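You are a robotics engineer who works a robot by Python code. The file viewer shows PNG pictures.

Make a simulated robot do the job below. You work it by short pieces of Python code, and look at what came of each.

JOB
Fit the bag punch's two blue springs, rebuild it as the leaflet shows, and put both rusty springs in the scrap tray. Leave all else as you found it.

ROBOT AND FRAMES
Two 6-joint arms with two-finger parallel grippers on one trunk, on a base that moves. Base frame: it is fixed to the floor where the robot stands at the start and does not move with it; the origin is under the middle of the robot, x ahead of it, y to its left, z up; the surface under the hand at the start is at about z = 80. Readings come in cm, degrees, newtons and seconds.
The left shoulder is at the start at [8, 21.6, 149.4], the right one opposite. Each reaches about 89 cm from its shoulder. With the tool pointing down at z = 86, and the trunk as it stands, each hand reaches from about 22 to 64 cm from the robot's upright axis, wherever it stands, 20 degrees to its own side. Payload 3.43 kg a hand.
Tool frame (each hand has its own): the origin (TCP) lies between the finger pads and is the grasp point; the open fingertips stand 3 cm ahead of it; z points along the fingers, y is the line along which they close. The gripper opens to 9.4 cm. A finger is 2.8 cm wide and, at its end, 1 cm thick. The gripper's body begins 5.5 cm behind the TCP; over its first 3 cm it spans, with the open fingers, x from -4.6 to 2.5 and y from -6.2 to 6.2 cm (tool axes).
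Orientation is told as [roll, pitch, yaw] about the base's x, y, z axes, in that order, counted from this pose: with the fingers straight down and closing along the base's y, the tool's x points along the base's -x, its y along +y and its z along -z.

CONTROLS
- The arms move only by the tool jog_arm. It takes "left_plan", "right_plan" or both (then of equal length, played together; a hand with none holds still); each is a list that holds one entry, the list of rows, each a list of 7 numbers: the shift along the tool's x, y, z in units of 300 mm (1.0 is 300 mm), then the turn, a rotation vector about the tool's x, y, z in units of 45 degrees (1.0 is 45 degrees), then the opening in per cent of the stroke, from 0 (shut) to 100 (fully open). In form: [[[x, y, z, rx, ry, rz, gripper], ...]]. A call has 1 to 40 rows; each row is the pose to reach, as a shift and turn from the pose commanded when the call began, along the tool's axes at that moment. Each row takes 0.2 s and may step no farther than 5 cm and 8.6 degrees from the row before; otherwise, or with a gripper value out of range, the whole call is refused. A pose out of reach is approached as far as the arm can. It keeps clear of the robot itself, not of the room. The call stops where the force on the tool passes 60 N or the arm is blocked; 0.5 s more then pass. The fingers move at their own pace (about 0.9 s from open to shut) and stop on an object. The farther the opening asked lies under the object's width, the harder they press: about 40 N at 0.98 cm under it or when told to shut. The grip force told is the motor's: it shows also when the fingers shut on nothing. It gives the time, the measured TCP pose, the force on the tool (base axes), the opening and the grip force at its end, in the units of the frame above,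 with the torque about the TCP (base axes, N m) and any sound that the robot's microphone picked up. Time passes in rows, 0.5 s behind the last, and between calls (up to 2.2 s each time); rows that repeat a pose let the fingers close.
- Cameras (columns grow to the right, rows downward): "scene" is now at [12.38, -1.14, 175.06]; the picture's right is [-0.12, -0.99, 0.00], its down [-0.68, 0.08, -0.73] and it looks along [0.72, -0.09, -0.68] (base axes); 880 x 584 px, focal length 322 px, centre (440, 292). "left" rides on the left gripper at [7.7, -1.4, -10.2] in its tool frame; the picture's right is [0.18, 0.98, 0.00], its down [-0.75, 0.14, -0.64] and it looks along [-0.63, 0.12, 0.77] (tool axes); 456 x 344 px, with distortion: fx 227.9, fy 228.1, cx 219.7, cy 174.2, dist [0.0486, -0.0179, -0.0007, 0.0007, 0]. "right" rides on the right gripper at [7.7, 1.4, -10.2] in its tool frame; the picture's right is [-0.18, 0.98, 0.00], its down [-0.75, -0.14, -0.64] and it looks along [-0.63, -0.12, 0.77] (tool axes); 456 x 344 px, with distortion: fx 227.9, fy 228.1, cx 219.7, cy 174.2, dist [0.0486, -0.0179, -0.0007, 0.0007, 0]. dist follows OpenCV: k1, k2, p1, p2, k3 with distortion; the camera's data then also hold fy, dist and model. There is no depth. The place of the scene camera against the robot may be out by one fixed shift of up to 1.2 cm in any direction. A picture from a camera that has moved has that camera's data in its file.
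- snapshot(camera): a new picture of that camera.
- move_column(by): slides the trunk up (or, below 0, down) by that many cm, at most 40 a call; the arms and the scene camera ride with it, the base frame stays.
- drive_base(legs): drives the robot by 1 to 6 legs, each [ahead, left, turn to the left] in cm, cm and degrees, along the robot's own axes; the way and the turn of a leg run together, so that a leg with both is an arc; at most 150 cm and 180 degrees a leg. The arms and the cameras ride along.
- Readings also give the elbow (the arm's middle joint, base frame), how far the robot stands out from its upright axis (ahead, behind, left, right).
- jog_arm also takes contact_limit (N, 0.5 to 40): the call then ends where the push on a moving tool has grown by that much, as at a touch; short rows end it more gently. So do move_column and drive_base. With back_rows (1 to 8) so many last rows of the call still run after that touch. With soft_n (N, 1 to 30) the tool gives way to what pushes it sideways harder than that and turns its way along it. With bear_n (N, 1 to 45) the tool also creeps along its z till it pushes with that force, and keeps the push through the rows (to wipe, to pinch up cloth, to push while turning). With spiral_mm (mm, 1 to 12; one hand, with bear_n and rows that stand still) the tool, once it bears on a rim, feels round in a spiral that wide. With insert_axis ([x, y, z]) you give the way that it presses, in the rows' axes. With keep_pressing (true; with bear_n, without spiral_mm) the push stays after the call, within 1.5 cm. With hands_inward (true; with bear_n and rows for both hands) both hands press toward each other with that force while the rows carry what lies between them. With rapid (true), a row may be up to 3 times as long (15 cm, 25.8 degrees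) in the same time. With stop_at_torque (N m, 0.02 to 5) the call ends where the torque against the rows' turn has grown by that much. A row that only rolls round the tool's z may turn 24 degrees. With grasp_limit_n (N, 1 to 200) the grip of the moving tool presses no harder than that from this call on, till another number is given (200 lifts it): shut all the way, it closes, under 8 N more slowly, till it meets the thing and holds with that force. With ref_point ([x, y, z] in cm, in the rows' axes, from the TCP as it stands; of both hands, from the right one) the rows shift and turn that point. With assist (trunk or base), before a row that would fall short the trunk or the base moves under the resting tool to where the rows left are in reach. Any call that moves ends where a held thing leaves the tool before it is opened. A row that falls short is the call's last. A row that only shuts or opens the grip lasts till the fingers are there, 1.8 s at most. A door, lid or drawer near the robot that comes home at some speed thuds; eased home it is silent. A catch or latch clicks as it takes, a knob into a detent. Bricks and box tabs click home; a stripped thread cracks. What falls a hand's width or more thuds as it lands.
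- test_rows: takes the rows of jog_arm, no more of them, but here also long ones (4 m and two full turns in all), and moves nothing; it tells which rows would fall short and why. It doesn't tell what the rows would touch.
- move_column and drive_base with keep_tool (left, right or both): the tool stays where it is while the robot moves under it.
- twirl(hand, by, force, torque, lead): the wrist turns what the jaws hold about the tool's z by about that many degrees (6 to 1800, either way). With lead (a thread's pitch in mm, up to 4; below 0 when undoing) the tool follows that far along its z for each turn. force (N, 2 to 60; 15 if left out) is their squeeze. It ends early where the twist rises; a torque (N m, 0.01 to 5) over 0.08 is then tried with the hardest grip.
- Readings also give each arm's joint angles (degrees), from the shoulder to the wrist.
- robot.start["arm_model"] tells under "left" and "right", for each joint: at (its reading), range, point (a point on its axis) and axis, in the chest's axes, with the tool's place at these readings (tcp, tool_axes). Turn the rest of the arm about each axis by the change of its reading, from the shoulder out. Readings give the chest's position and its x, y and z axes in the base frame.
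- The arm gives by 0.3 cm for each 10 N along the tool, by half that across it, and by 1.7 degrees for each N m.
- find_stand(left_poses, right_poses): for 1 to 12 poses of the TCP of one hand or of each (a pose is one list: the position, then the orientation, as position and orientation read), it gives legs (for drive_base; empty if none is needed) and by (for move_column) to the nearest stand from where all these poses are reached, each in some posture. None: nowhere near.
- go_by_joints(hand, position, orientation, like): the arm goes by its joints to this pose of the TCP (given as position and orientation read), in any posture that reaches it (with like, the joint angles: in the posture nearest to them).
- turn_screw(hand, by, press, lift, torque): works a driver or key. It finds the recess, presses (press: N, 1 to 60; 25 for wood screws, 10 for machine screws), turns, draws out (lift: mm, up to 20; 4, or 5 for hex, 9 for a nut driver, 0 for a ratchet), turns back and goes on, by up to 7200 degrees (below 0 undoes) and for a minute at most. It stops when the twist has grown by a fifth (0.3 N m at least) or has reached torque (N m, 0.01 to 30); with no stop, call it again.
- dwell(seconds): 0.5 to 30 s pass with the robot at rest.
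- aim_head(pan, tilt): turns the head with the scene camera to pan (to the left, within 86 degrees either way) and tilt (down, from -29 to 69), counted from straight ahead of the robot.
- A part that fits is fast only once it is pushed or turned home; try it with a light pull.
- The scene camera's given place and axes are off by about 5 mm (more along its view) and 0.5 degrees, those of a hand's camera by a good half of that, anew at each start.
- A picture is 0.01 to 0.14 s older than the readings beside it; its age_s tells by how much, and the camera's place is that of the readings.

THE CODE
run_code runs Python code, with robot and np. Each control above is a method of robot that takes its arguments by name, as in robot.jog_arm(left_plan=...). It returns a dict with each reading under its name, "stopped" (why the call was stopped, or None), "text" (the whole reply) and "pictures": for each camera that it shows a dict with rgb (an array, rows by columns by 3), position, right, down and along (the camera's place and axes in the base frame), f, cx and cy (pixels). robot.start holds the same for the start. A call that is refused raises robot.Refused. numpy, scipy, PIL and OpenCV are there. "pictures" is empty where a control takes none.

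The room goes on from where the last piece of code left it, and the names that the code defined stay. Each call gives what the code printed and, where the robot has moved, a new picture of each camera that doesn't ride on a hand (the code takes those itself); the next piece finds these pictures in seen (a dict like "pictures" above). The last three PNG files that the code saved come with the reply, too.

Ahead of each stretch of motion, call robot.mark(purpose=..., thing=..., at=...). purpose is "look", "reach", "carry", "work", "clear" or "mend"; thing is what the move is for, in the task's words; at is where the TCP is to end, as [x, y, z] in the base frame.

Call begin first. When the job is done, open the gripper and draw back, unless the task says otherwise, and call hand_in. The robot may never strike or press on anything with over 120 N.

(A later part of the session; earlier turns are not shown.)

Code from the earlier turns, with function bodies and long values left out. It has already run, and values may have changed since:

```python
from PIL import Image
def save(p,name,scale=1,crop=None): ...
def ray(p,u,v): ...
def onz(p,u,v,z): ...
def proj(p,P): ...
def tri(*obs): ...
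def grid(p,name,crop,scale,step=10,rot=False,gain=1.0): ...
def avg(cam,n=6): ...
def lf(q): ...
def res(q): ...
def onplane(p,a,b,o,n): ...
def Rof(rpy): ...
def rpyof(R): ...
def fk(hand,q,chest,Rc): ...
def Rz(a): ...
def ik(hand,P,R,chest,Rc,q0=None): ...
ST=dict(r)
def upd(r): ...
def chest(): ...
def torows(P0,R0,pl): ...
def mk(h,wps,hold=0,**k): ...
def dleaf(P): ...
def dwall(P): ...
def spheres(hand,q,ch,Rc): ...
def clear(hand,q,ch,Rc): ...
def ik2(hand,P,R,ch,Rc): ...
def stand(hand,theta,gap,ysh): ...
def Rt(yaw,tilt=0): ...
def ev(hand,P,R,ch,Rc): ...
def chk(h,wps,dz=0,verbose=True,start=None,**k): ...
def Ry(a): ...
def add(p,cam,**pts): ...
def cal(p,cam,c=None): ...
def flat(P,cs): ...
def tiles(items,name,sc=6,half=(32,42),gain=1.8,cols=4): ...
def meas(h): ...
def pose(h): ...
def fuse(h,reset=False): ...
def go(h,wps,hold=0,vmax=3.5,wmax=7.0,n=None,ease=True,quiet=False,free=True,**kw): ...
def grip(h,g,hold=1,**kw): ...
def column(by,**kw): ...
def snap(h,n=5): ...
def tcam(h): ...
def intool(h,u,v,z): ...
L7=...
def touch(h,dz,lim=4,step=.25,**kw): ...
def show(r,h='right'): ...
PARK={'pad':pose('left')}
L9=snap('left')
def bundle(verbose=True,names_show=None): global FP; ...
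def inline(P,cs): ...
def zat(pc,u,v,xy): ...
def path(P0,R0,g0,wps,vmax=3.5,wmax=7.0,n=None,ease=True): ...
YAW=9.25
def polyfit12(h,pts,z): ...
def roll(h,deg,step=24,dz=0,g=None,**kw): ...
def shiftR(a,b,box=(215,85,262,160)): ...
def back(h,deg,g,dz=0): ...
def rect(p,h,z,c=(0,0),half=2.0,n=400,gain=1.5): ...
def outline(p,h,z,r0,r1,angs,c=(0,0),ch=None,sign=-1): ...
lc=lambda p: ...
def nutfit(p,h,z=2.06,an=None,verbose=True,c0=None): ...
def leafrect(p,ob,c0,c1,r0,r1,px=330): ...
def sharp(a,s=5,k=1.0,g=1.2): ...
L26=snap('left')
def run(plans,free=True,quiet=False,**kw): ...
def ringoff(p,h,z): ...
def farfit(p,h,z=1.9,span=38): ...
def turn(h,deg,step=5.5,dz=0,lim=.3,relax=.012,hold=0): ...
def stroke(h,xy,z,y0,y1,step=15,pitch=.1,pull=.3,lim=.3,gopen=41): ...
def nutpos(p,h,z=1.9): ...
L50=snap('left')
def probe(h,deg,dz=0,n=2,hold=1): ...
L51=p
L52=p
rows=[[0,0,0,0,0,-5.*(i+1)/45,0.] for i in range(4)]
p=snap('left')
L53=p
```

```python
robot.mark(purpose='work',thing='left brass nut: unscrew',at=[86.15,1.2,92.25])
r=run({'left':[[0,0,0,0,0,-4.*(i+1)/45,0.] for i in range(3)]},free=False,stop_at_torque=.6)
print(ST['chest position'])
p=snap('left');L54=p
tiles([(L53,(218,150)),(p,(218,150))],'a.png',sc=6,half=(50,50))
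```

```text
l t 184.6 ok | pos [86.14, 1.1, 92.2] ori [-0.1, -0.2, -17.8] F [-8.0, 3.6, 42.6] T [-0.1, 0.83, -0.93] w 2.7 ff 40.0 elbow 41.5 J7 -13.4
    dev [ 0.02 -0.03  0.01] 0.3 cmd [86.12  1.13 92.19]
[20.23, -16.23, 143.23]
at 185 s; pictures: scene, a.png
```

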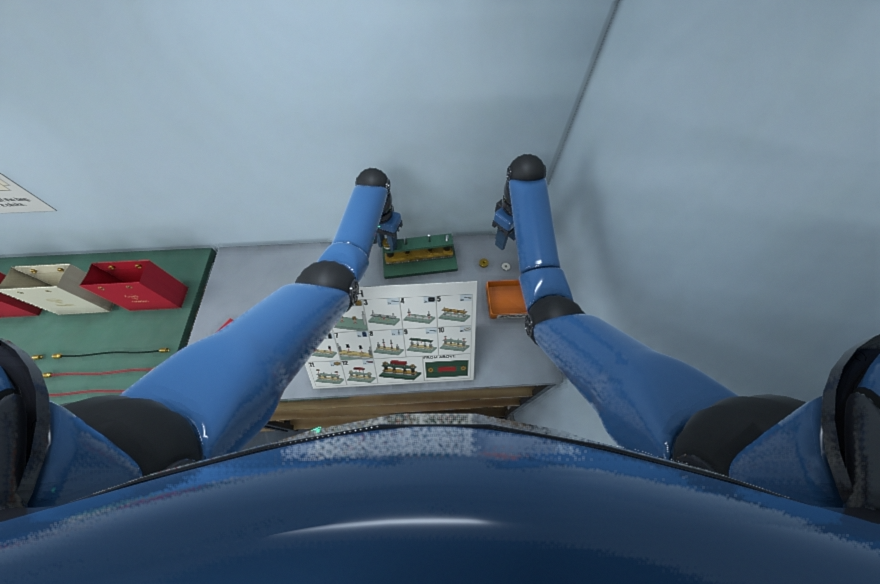

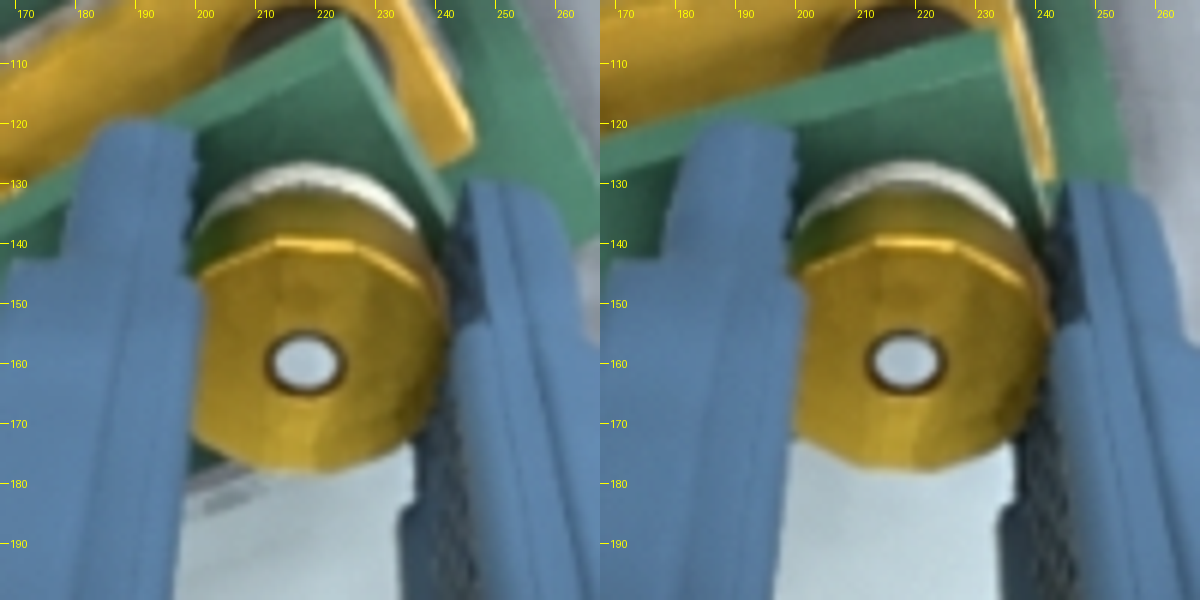

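```python
rows=[[0,0,-max(0,(i-3))/6*1.35/30,0,0,-5.*(i+1)/45,0.] for i in range(10)]
r=run({'left':rows},free=False)
print(ST['chest position'])
p=snap('left');L55=p
tiles([(L54,(218,150)),(p,(218,150))],'a.png',sc=6,half=(50,50))
```

```text
l t 187.2 ok | pos [86.19, 1.13, 92.24] ori [0.0, -0.2, 33.7] F [-3.4, 1.3, 19.2] T [-0.15, 0.23, -0.16] w 2.7 ff 39.8 elbow 44.4 J7 38.3
    dev [ 0.07 -0.   -1.3 ] 1.8 cmd [86.12  1.13 93.54]
[20.85, -16.07, 143.17]
at 187 s; pictures: scene, a.png
```

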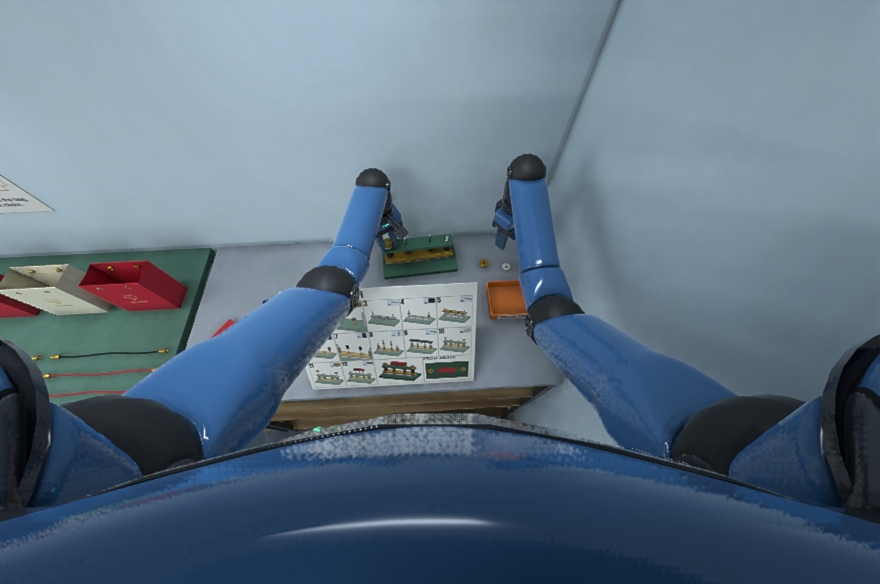

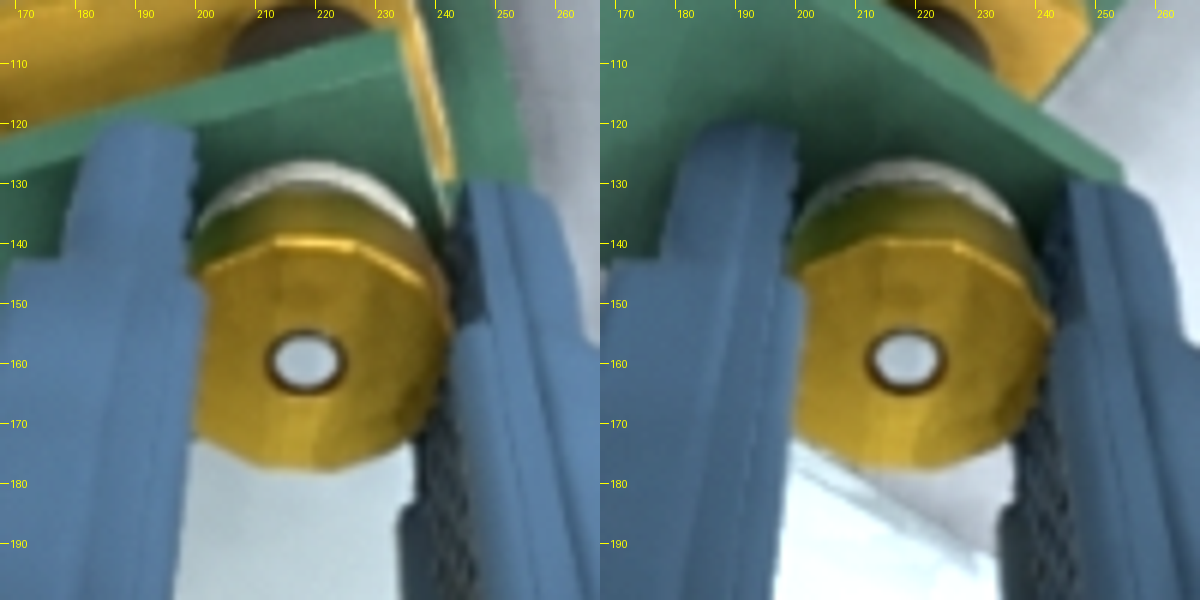

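```python
rows=[[0,0,-min(1,(i+1)/3)*1.08/30,0,0,-8.2*(i+1)/45,0.] for i in range(10)]
r=run({'left':rows},free=False,stop_at_torque=.4)
print(ST['chest position'])
p=snap('left');L56=p
tiles([(L55,(218,150)),(p,(218,150))],'a.png',sc=6,half=(50,50))
```

```text
l t 189.5 ok | pos [86.18, 1.25, 92.19] ori [0.0, -0.1, 116.1] F [0.8, -3.5, -0.1] T [0.01, 0.02, 0.01] w 2.7 ff 39.6 elbow 46.0 J7 120.6
    dev [ 0.06  0.12 -2.43] 2.2 cmd [86.18  1.25 92.19]
[21.17, -16.09, 143.31]
at 189 s; pictures: scene, a.png
```

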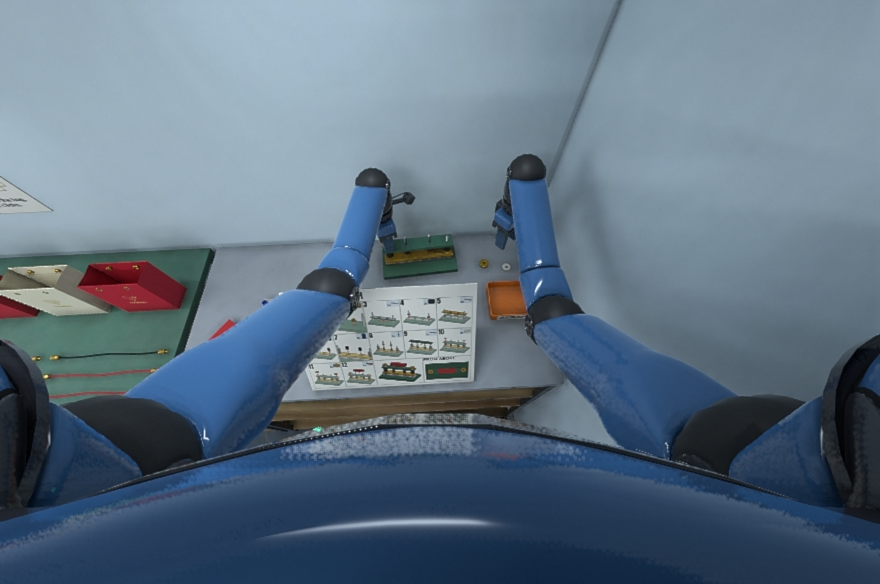

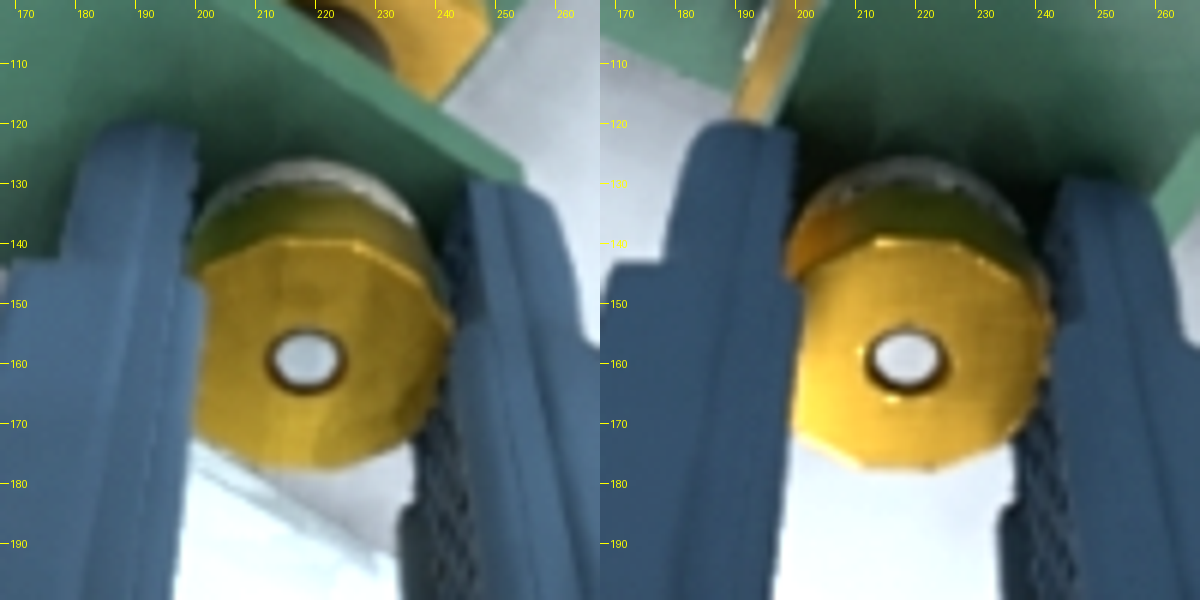

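```python
robot.mark(purpose='work',thing='left brass nut: unscrew',at=[86.16,1.22,93.2])
z=92.78
for i in range(4):
    r=stroke('left',(86.17,1.22),z,-107,118,step=16.1,pitch=.135,pull=0,lim=.3)
    z+=.084
    if r['stopped']: break
p=snap('left');L57=p
tiles([(L56,(218,150)),(p,(218,150))],'a.png',sc=6,half=(50,50))
```

```text
l t 196.8 ok | pos [86.23, 1.27, 92.93] ori [-0.2, -0.1, 117.9] F [2.6, -0.1, 0.1] T [-0.01, 0.01, -0.02] w 2.7 ff 39.9 elbow 48.3 J7 122.5
    dev [0.06 0.05 0.07] 0.2 cmd [86.17  1.22 92.86]
l t 203.8 ok | pos [86.3, 1.1, 92.83] ori [-0.2, -0.1, 118.0] F [3.8, 0.1, 0.0] T [0.02, -0.01, -0.02] w 2.7 ff 39.9 elbow 48.0 J7 122.7
    dev [ 0.13 -0.12 -0.12] 0.2 cmd [86.17  1.22 92.95]
l t 210.7 ok | pos [86.2, 1.35, 92.91] ori [0.1, 0.3, 117.9] F [3.0, -1.6, -0.5] T [-0.01, 0.02, -0.03] w 2.7 ff 40.3 elbow 48.4 J7 122.4
    dev [ 0.03  0.13 -0.12] 0.4 cmd [86.17  1.22 93.03]
l t 217.5 ok | pos [86.23, 1.14, 93.07] ori [-0.2, 0.2, 118.0] F [2.8, -0.4, 0.5] T [0.0, 0.04, -0.06] w 2.7 ff 39.6 elbow 48.8 J7 122.6
    dev [ 0.06 -0.08 -0.05] 0.4 cmd [86.17  1.22 93.12]
at 217 s; pictures: scene, a.png
```

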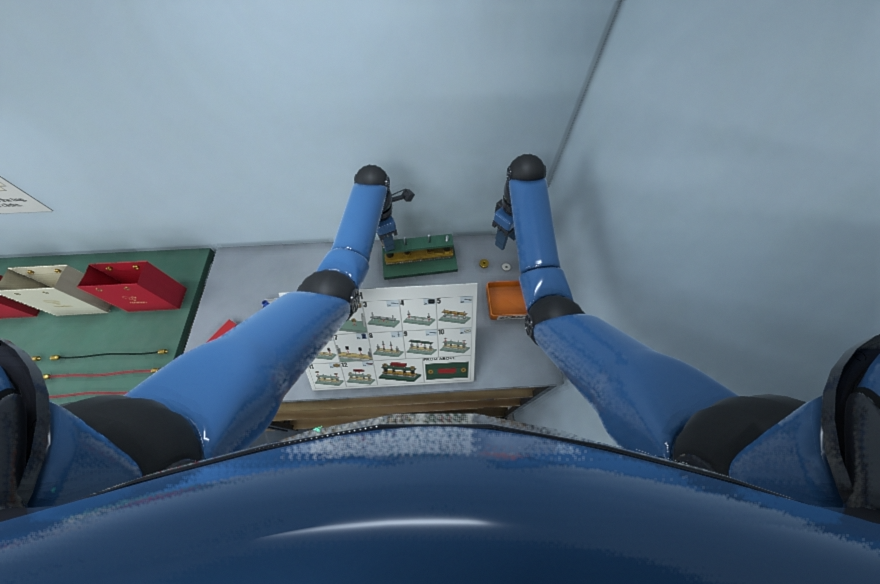

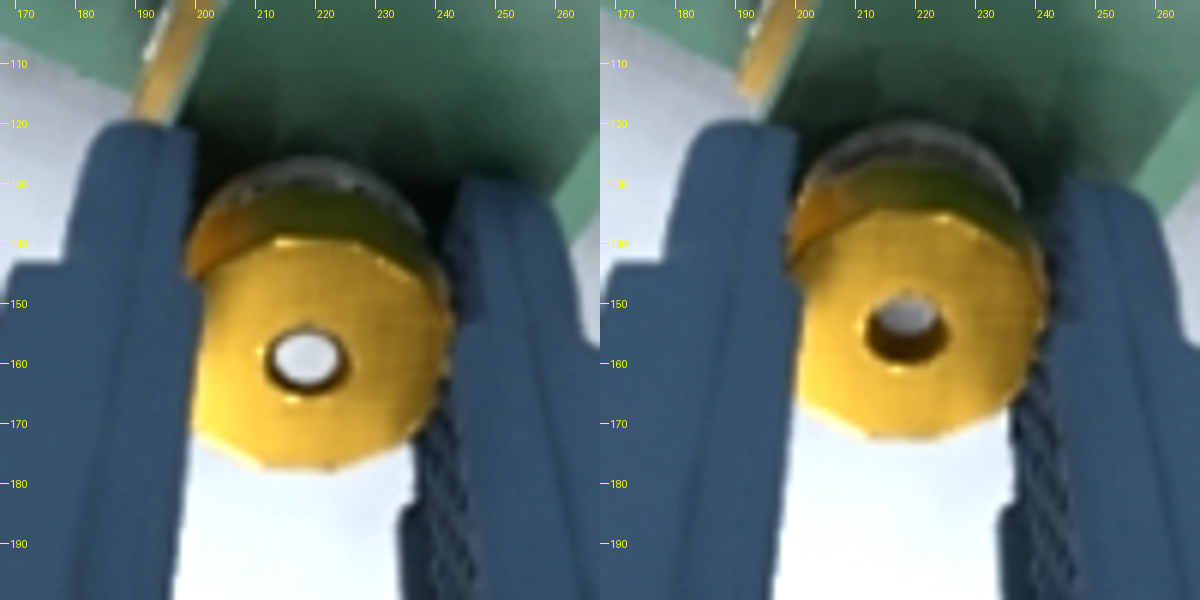

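```python
for i in range(3):
    r=stroke('left',(86.13,1.22),z,-107,118,step=16.1,pitch=.135,pull=.35,lim=.3)
    z+=.084
    if r['stopped'] or r['left_ft_force'][2]>-2.2: break
p=snap('left');L58=p
tiles([(L57,(218,150)),(p,(218,150))],'a.png',sc=6,half=(50,50))
```

```text
l t 224.6 ok | pos [86.16, 1.27, 93.09] ori [0.3, 0.0, 118.0] F [1.9, -0.1, -7.3] T [-0.01, -0.11, 0.03] w 2.7 ff 39.8 elbow 49.3 J7 122.5
    dev [ 0.03  0.05 -0.46] 0.3 cmd [86.13  1.22 93.55]
l t 231.6 ok | pos [86.21, 1.22, 93.52] ori [-0.2, 0.0, 118.2] F [1.7, -0.7, -0.4] T [0.01, -0.07, -0.02] w 2.69 ff 40.2 elbow 50.3 J7 122.7
    dev [ 0.08  0.   -0.11] 0.3 cmd [86.13  1.22 93.63]
at 232 s; pictures: scene, a.png
```

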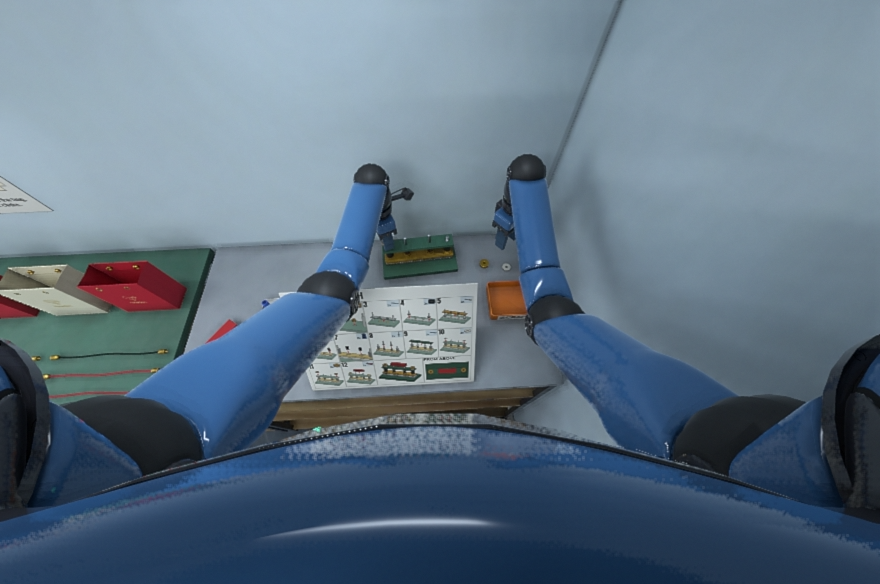

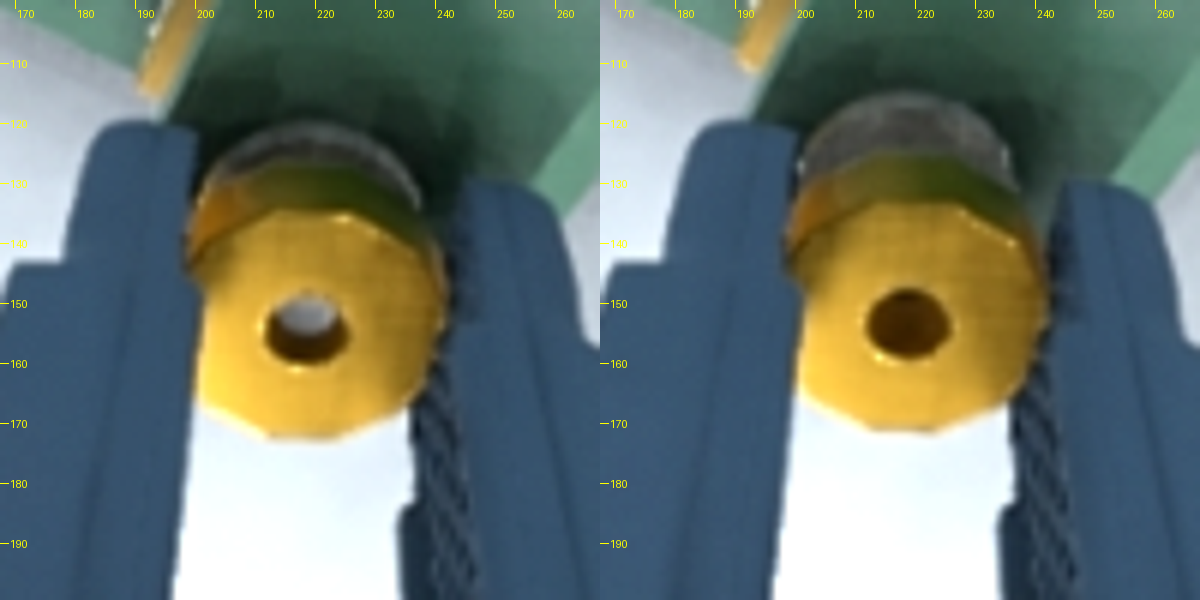

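```python
LNF=L58
s=avg('scene',10);grid(s,'a.png',(170,210,430,420),5,20)
Image.fromarray(L7['rgb']).resize((912,688),Image.BICUBIC).save('b.png')
Image.fromarray(L26['rgb']).resize((912,688),Image.BICUBIC).save('c.png')
```

```text
at 232 s; pictures: a.png, b.png, c.png
```

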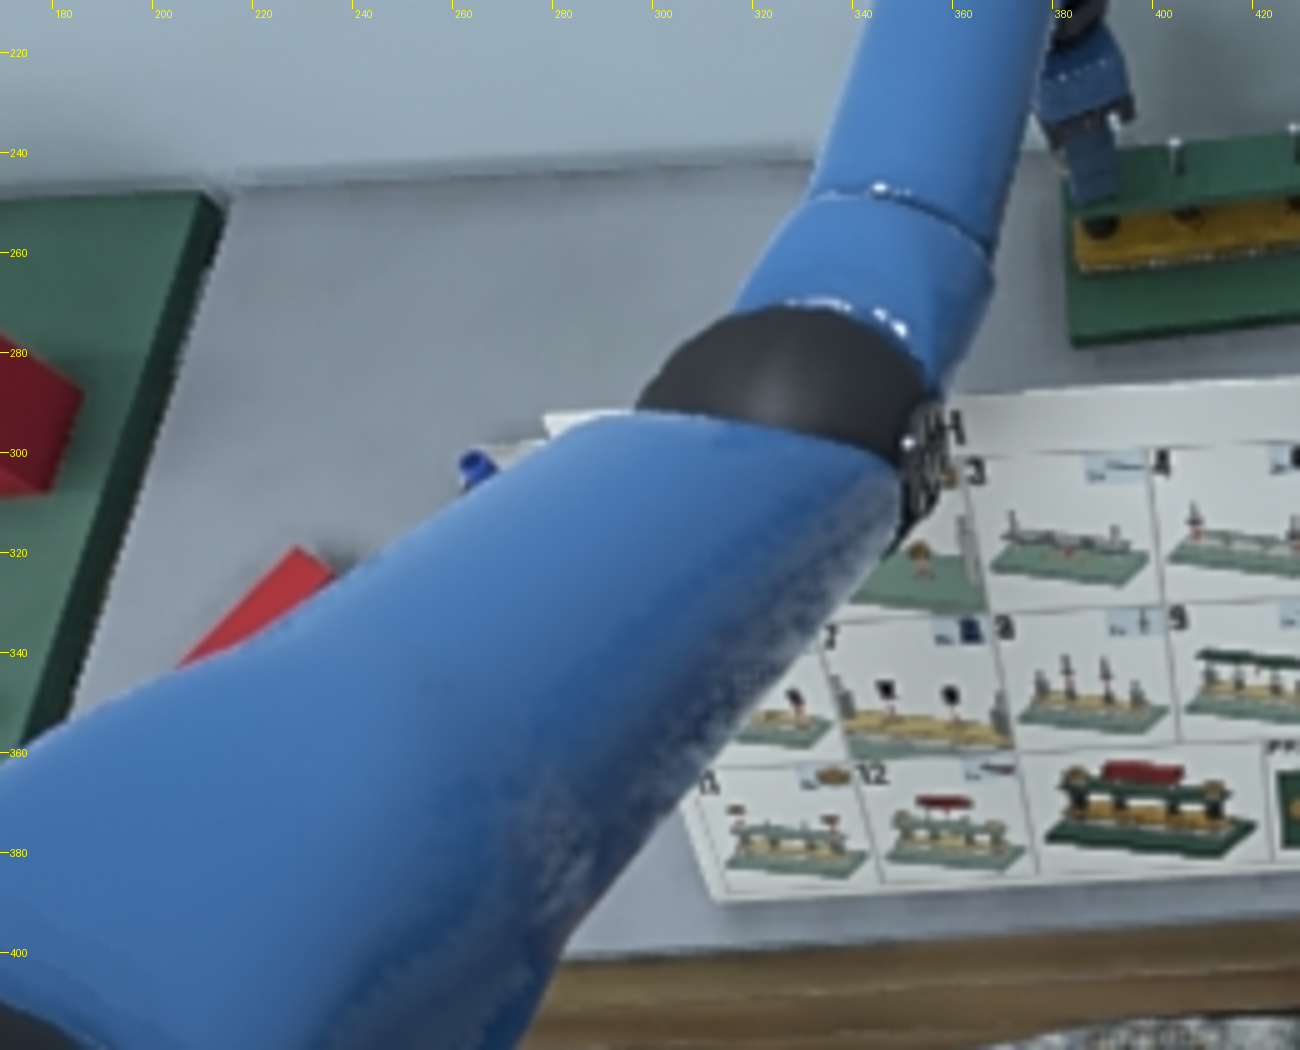

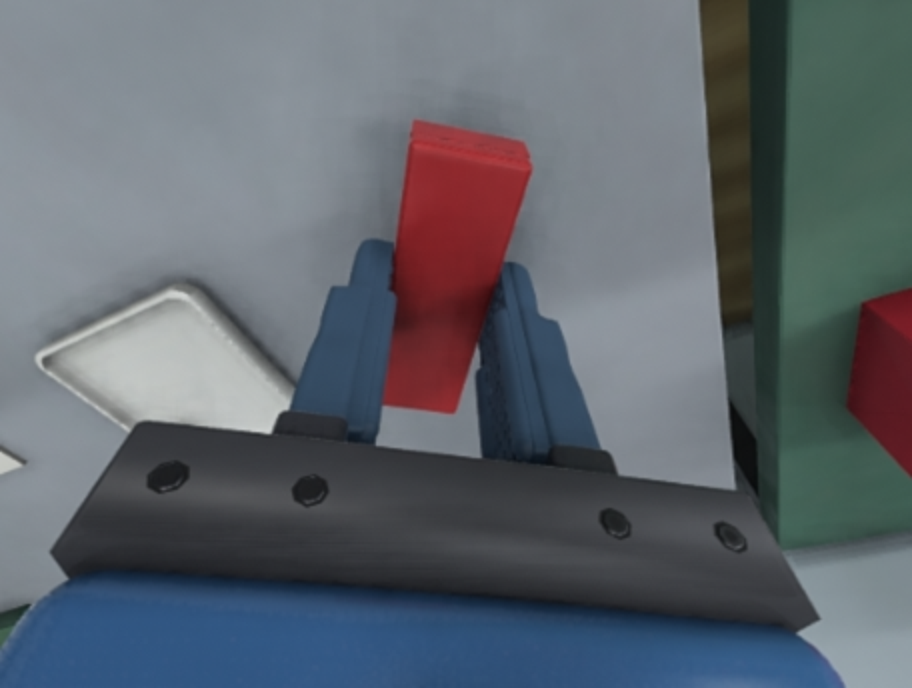

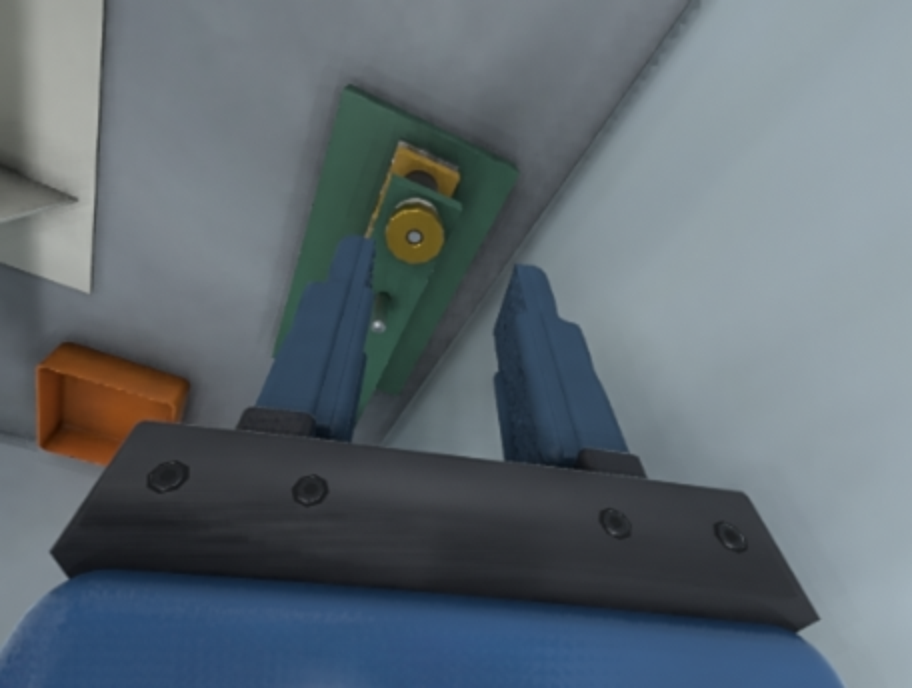

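```python
ch,Rc=chest()
for dz in (0,-2.3,-4.7):
    print('trunk',round(ch[2]+dz,1))
    ys=[50,46,42,38,34,30,26,22,18,14,10]
    print('     ',*['%8d'%y for y in ys])
    for x in (87,84,81,78,75,72,69):
        print(x,'  ',*[ev('left',[x,y,83.3],Rt(30),ch+[0,0,dz],Rc) for y in ys])
```

```text
trunk 143.2
            50       46       42       38       34       30       26       22       18       14       10
87        x        x        x        x        x        x        x        x        x        x        x   
84        x        x        x        x        x        x        x        x        x        x     2.7/ 17
81        x        x        x        x        x        x        x     0.2/ 28 -1.4/ 36 -2.2/ 41 -2.6/ 43
78        x        x        x        x        x     1.1/ 26 -2.0/ 39 -3.4/ 46 -3.4/ 51 -3.1/ 54 -2.8/ 56
75        x        x        x        x     2.8/ 33 -0.0/ 44 -2.6/ 52 -3.4/ 57 -3.0/ 61 -2.9/ 63 -3.2/ 65
72        x        x        x     5.8/ 35  3.1/ 47  0.5/ 55 -2.1/ 61 -2.9/ 66 -3.2/ 69 -3.5/ 72 -3.6/ 73
69        x        x     8.9/ 33  6.2/ 47  3.8/ 57  1.3/ 64 -1.3/ 69 -3.5/ 73 -3.5/ 76 -3.2/ 79 -2.9/ 80
trunk 140.9
            50       46       42       38       34       30       26       22       18       14       10
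87        x        x        x        x        x        x        x        x        x        x        x   
84        x        x        x        x        x        x        x        x     0.8/ 24 -0.7/ 32 -1.5/ 35
81        x        x        x        x        x        x    -0.9/ 30 -2.3/ 40 -3.2/ 45 -3.5/ 49 -3.7/ 51
78        x        x        x        x     3.0/ 22 -0.7/ 39 -2.8/ 47 -3.2/ 53 -3.4/ 57 -3.7/ 60 -3.4/ 61
75        x        x        x     5.1/ 28  2.2/ 43 -0.3/ 52 -2.5/ 58 -3.5/ 63 -3.6/ 66 -3.2/ 69 -3.0/ 70
72        x        x     8.1/ 27  5.2/ 44  2.7/ 54  0.3/ 61 -2.1/ 67 -3.4/ 71 -3.0/ 74 -3.1/ 76 -3.4/ 78
69        x    11.5/ 21  8.1/ 43  5.7/ 54  3.4/ 63  1.1/ 69 -1.4/ 74 -3.1/ 78 -3.5/ 81 -3.6/ 83 -3.3/ 84
trunk 138.5
            50       46       42       38       34       30       26       22       18       14       10
87        x        x        x        x        x        x        x        x        x        x     2.3/ 19
84        x        x        x        x        x        x        x    -0.7/ 30 -2.4/ 37 -3.3/ 42 -3.5/ 44
81        x        x        x        x        x    -0.4/ 30 -3.5/ 41 -3.3/ 48 -3.1/ 52 -2.9/ 55 -3.0/ 57
78        x        x        x        x     1.4/ 37 -1.1/ 47 -3.5/ 54 -3.2/ 59 -2.9/ 63 -3.0/ 65 -3.3/ 67
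75        x        x        x     4.2/ 39  1.7/ 50 -0.7/ 58 -3.1/ 64 -2.9/ 68 -3.2/ 71 -3.5/ 74 -3.6/ 75
72        x        x     7.1/ 39  4.6/ 51  2.3/ 60 -0.0/ 67 -2.4/ 72 -3.5/ 76 -3.5/ 79 -3.2/ 81 -2.9/ 82
69        x    10.2/ 36  7.5/ 51  5.2/ 60  3.0/ 68  0.8/ 74 -1.5/ 79 -3.2/ 83 -3.1/ 86 -3.4/ 88 -3.7/ 89
at 232 s; pictures: none, as the robot has not moved
```

```python
for uv in [(18,179),(92,141.5),(147,192),(64,213)]: print('dish',onz(L7,*uv,81.7).round(1))
for uv in [(207,70),(266,81),(228,206),(192,202)]: print('pad',onz(L9,*uv,82.2).round(1))
wp=[([86.13,1.22,96.0],None,None,2.0),([84,14,100],Rt(85),None),([75,34,98],Rt(40),None),([69.5,41.5,90],Rt(15),None),([69.5,41.5,85.0],Rt(10),None,2.0)]
o=chk('left',wp);print(o[:,1].round(1))
```

```text
dish [59.  28.6 81.7]
dish [57.9 37.  81.7]
dish [63.9 38.1 81.7]
dish [63.8 29.  81.7]
pad [55.3 47.3 82.2]
pad [56.8 49.9 82.2]
pad [64.9 45.3 82.2]
pad [63.6 42.8 82.2]
left rows 21 maxerr 0.00 leaf 3.3@10 wall 3.8 elbow 41..71 J6min -105 J7 -30..122 end leaf 8.4
[3.7 4.2 4.4 4.4 4.4 4.3 4.2 4.  3.7 3.4 3.3 3.7 4.5 5.6 6.7 7.8 8.6 8.5
 8.4 8.4 8.4]
at 232 s; pictures: none, as the robot has not moved
```

```python
sc_=cal(s,'scene')
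for uv in [(284,401),(420,393),(183,353),(215,247),(313,389)]: print('edge',onz(sc_,*uv,80.2).round(1))
ys=[46,42,38,34,30,26]
print('     ',*['%8d'%y for y in ys])
for x in (69,66,57,54,51,48):
    print(x,'  ',*[ev('left',[x,y,83.3],Rt(0),ch,Rc) for y in ys])
wp=[([86.13,1.22,96.0],None,None,2.0),([84,14,100],Rt(85),None),([75,34,98],Rt(40),None),([68.8,43.4,90],Rt(15),None),([68.8,43.4,86.0],Rt(10),None,2.0)]
o=chk('left',wp+[([68.8,43.4,83.3],Rt(10),None,2.0)]);print(o[:,1].round(1))
```

```text
edge [43.2 24.3 80.2]
edge [ 46.3 -10.4  80.2]
edge [54.8 55.1 80.2]
edge [90.1 59.  80.2]
edge [46.4 17.5 80.2]
            46       42       38       34       30       26
69        x     8.9/ 33  6.2/ 47  3.8/ 57  1.3/ 64 -1.3/ 69
66    12.2/ 28  9.3/ 46  7.0/ 56  4.7/ 64  2.2/ 71 -0.4/ 76
57    13.9/ 57 12.0/ 67 10.2/ 75  8.2/ 81  5.6/ 87  1.9/ 91
54    14.8/ 62 13.1/ 72 11.4/ 79  9.5/ 85  5.5/ 91  1.6/ 95
51    15.8/ 67 14.3/ 76 12.8/ 83  9.5/ 89  5.5/ 94  1.6/ 99
48    16.9/ 71 15.6/ 79 13.6/ 86  9.6/ 92  5.6/ 98  1.6/102
left rows 22 maxerr 0.00 leaf 3.3@10 wall 3.8 elbow 26..71 J6min -105 J7 -32..122 end leaf 10.1
[ 3.7  4.2  4.4  4.4  4.4  4.3  4.2  3.9  3.6  3.4  3.3  3.8  4.7  5.9
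  7.2  8.6  9.7  9.8  9.8  9.8  9.9 10.1]
at 232 s; pictures: none, as the robot has not moved
```

```python
robot.mark(purpose='carry',thing='left brass nut: park it on the table',at=[68.8,43.4,83.4])
wp=[([86.13,1.22,96.0],None,None,2.0),([84,14,100],Rt(85),None),([75,34,98],Rt(40),None),([68.8,43.4,90],Rt(15),None),([68.8,43.4,84.1],Rt(10),None,2.0)]
r=go('left',wp)
L60=snap('left')
r=touch('left',-1.2,lim=3,step=.25)
L61=snap('left');Image.fromarray(L61['rgb']).resize((1368,1032),Image.BICUBIC).save('a.png')
```

```text
l t 236.5 ok | pos [68.77, 43.36, 84.02] ori [-0.1, 0.1, 10.0] F [-0.3, 0.8, -1.0] T [-0.01, 0.02, -0.01] w 2.69 ff 40.0 elbow 31.2 J7 -32.8
    dev [-0.03 -0.04 -0.08] 0.1 cmd [68.78 43.38 84.06]
l t 237.8 STOP | pos [68.96, 43.39, 83.52] ori [-0.1, 0.1, 10.0] F [0.2, 0.1, 0.2] T [0.0, 0.02, -0.02] w 2.69 ff 40.1 elbow 28.2 J7 -32.8
   >> ["stopped in row 4 (left hand): the force on the tool changed by as much as was asked; the commanded pose now lies on the row's line, as far along as the tool got"]
    dev [0.17 0.01 0.  ] 0.1 cmd [68.84 43.38 83.52]
at 238 s; pictures: scene, a.png
```

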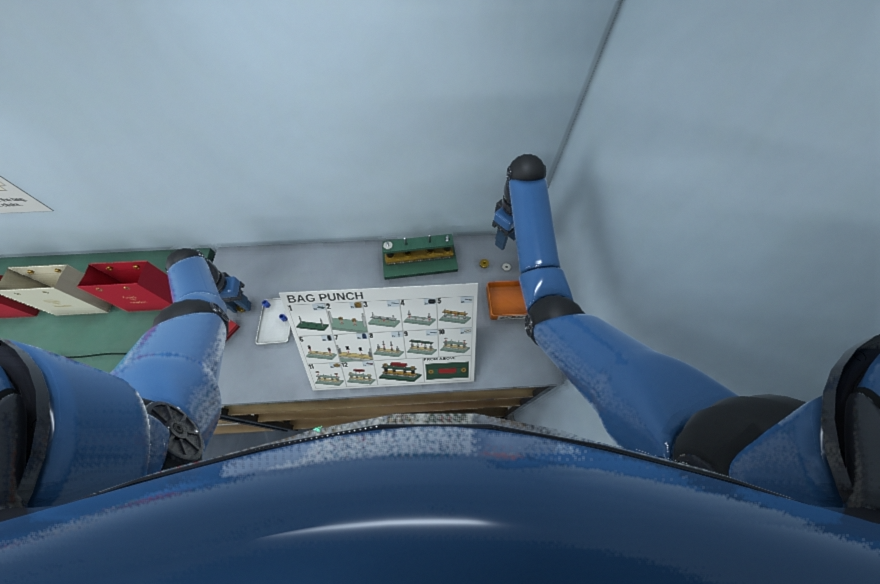

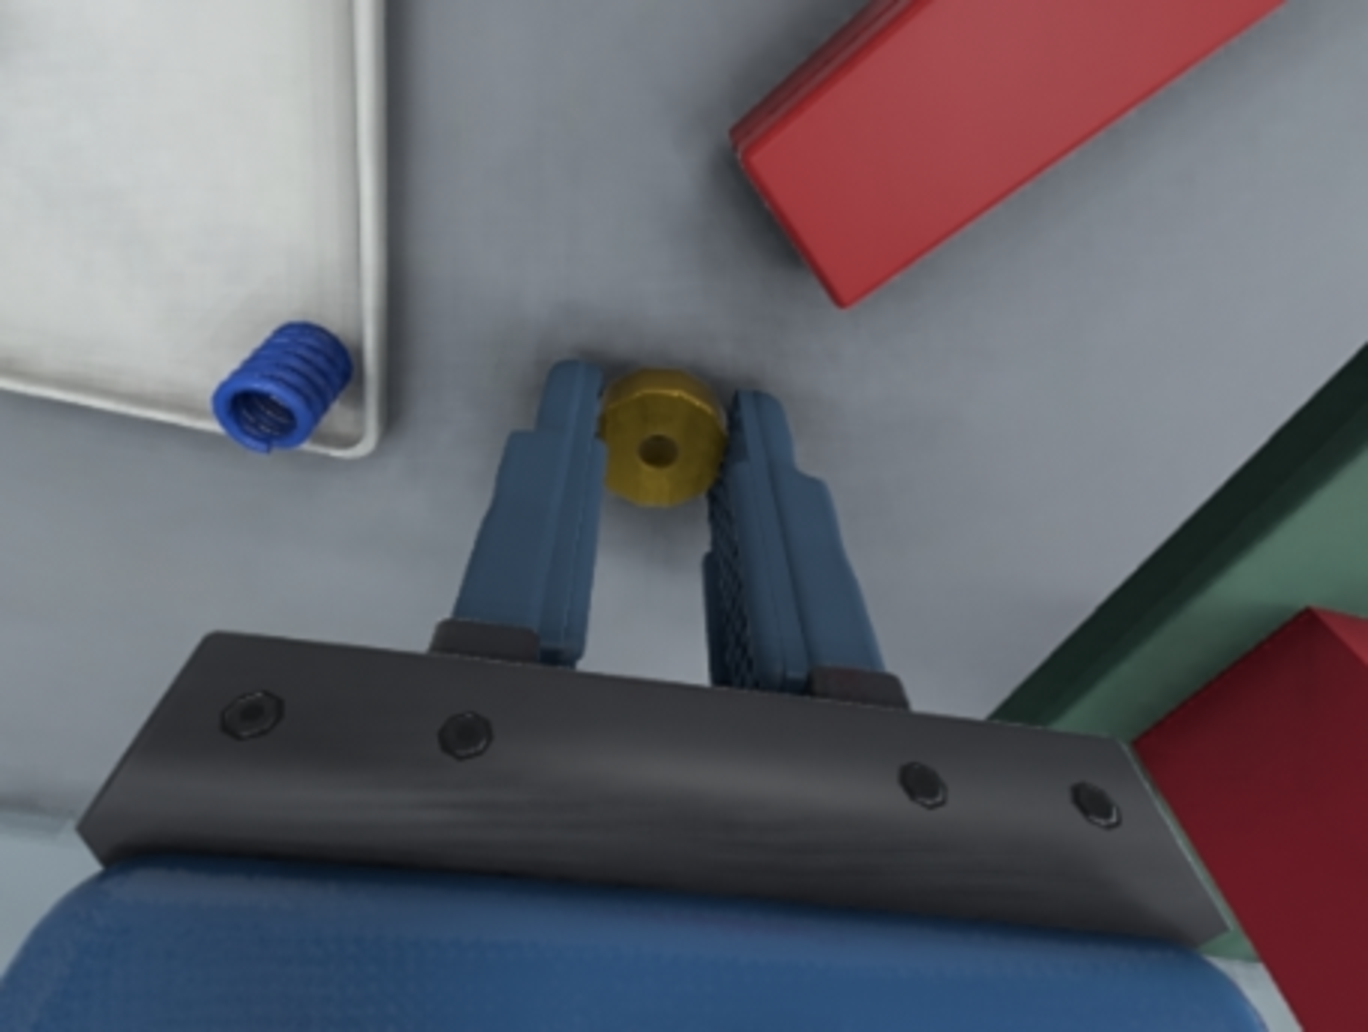

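```python
PARK['nutL']=(pose('left')[0].copy(),pose('left')[1].copy());print(PARK)
S60=avg('scene',12);grid(S60,'b.png',(240,220,480,360),5.5,20)
robot.mark(purpose='clear',thing='left brass nut',at=[68.8,43.4,88])
r=grip('left',38,hold=0)
L62=snap('left')
wp=[([68.84,43.38,87],None,None,2.5),([70,40,93],Rt(0),None),([75,34,98],Rt(-20),None),([84,14,100],Rt(-65),None),([86.14,1.22,97],Rt(YAW-90),None),([86.14,1.22,92.9],Rt(YAW-90),None,2.0)]
o=chk('left',wp)
if o[:,1].min()>2.3 and o[:,0].max()<.05:
    robot.mark(purpose='reach',thing='left washer',at=[86.14,1.22,92.2])
    r=go('left',wp)
    L63=snap('left');tiles([(L63,(218,145))],'a.png',sc=8,half=(55,50))
```

```text
{'pad': (array([59.82, 46.45, 83.85]), array([[-0.87,  0.5 , -0.01],
       [ 0.5 ,  0.87, -0.  ],
       [ 0.  , -0.01, -1.  ]])), 'nutR': (array([ 86.22, -28.08,  83.48]), array([[ 0.18, -0.98,  0.  ],
       [-0.98, -0.18,  0.  ],
       [-0.  , -0.  , -1.  ]])), 'washR': (array([ 85.62, -35.01,  83.12]), array([[-0.99, -0.16,  0.  ],
       [-0.16,  0.99, -0.  ],
       [-0.  , -0.  , -1.  ]])), 'nutL': (array([68.84, 43.38, 83.52]), array([[-0.98, -0.17, -0.  ],
       [-0.17,  0.98, -0.  ],
       [ 0.  , -0.  , -1.  ]]))}
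l t 238.6 ok | pos [68.79, 43.41, 83.53] ori [-0.1, 0.1, 10.0] F [-0.5, 0.0, 0.0] T [0.0, 0.02, -0.03] w 3.6 ff 0.0 elbow 28.5 J7 -32.8
    dev [-0.05  0.03  0.01] 0.0 cmd [68.84 43.38 83.52]
left rows 21 maxerr 0.00 leaf 3.3@20 wall 3.6 elbow 35..70 J6min -104 J7 -76..-32 end leaf 3.3
l t 243.2 ok | pos [86.09, 1.15, 92.96] ori [0.0, -0.1, -80.9] F [0.2, -0.3, -0.6] T [0.03, 0.01, 0.0] w 3.6 ff 0.0 elbow 48.4 J7 -76.4
    dev [-0.05 -0.07  0.06] 0.2 cmd [86.11  1.19 92.93]
at 243 s; pictures: scene, b.png, a.png
```

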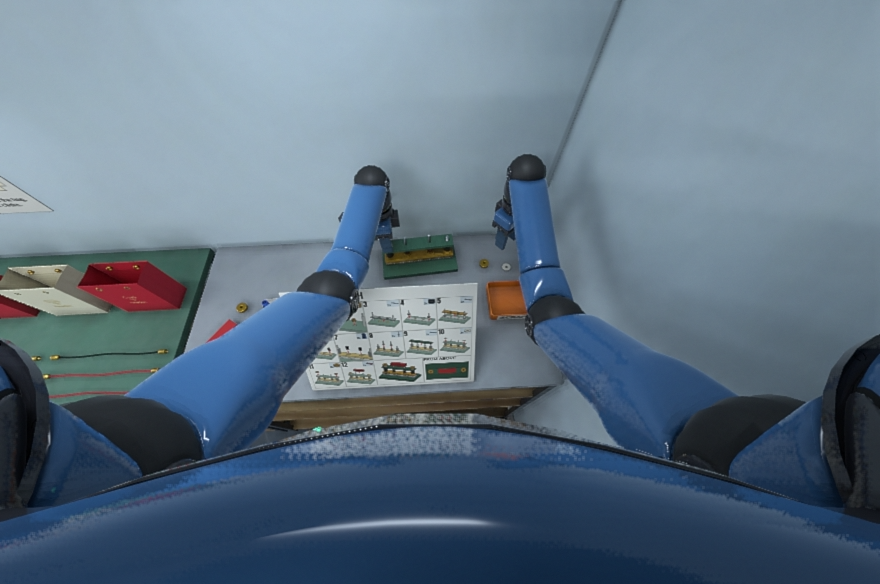

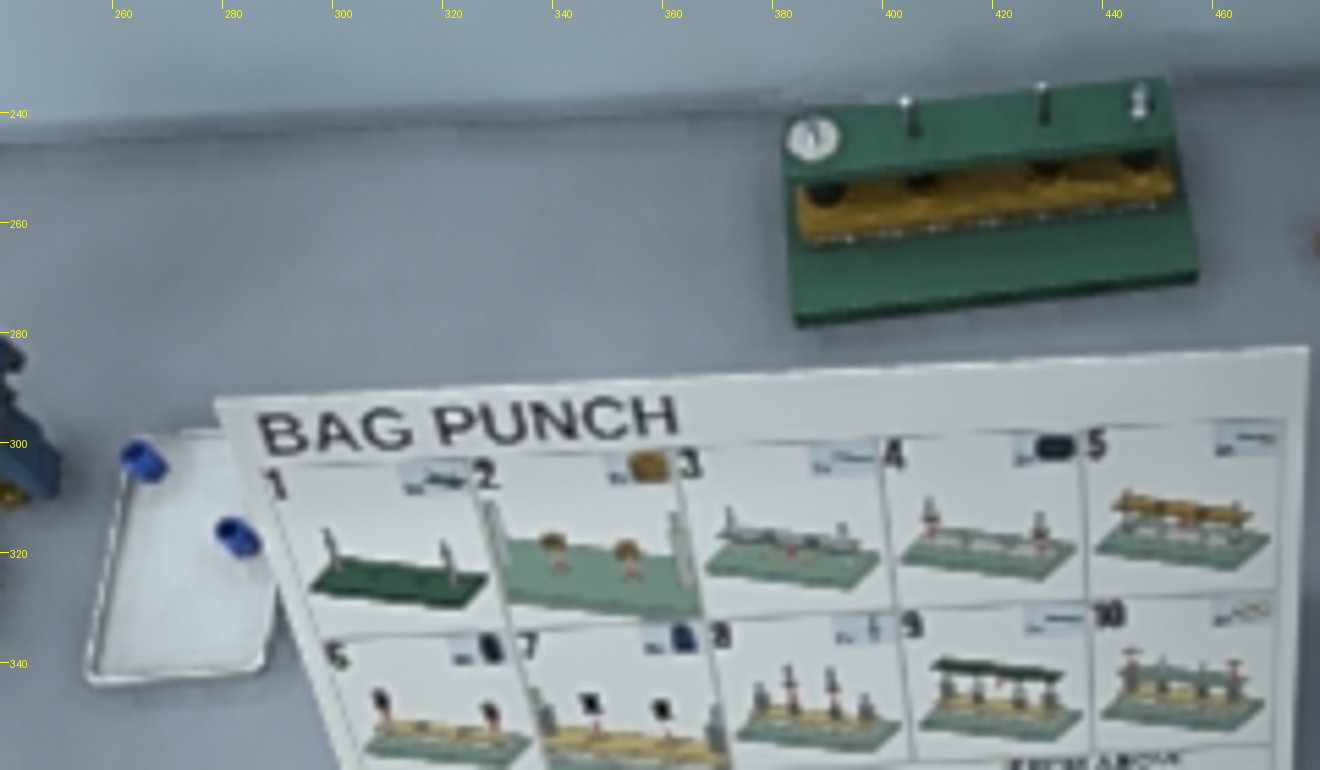

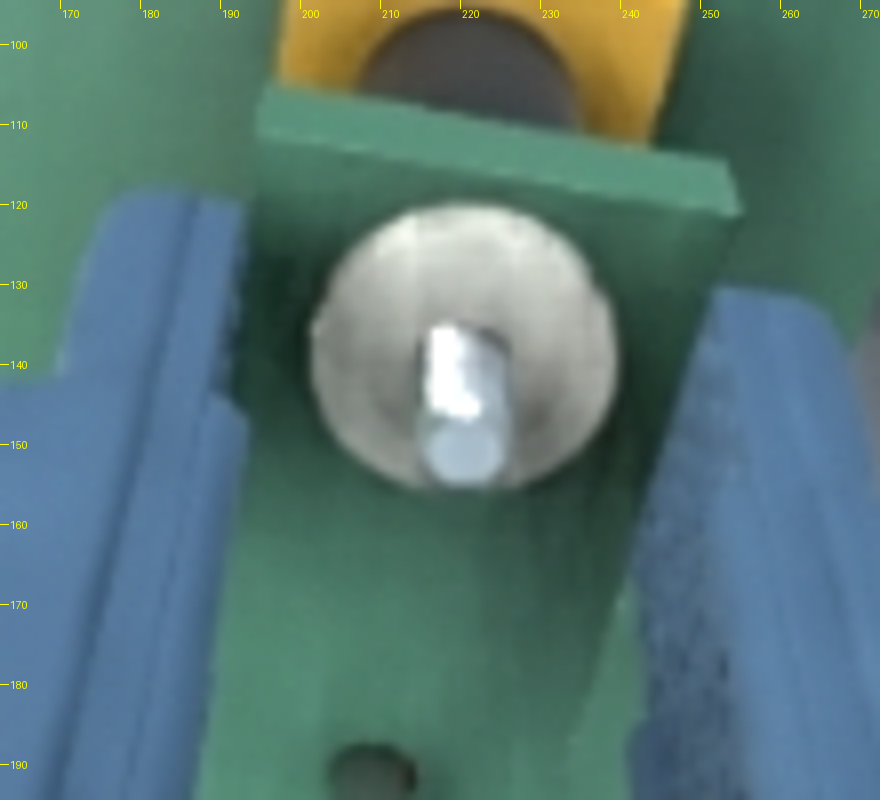

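```python
d=intool('left',220.4,151,2.1);d0=intool('left',218.2,152.3,2.1);print(d,d0)
P,R=pose('left');T=P+R@np.r_[(d-d0)[:2],0];print(T)
r=go('left',[([T[0],T[1],91.7],None,None)],n=5,ease=False,contact_limit=3)
L64=snap('left')
r=grip('left',0,hold=1,grasp_limit_n=18)
L65=snap('left');tiles([(L64,(218,145)),(L65,(218,145))],'a.png',sc=6,half=(55,50))
```

```text
[0.05 0.09 2.1 ] [-0.07 -0.03  2.1 ]
[86.21  1.32 92.93]
l t 244.8 STOP | pos [86.07, 1.41, 92.29] ori [0.0, -0.1, -80.9] F [-1.0, -0.4, 1.6] T [-0.01, -0.01, 0.02] w 3.6 ff 0.2 elbow 46.7 J7 -76.5
   >> ["stopped in row 5 (left hand): the force on the tool changed by as much as was asked; the commanded pose now lies on the row's line, as far along as the tool got"]
    dev [-0.1   0.15  0.01] 0.1 cmd [86.13  1.31 92.28]
l t 246.1 ok | pos [86.04, 1.42, 92.29] ori [0.0, 0.0, -80.9] F [0.2, 0.8, 1.3] T [-0.02, 0.02, 0.0] w 2.52 ff 15.4 elbow 46.6 J7 -76.5
    dev [-0.09  0.11  0.01] 0.1 cmd [86.13  1.31 92.28]
at 246 s; pictures: scene, a.png
```

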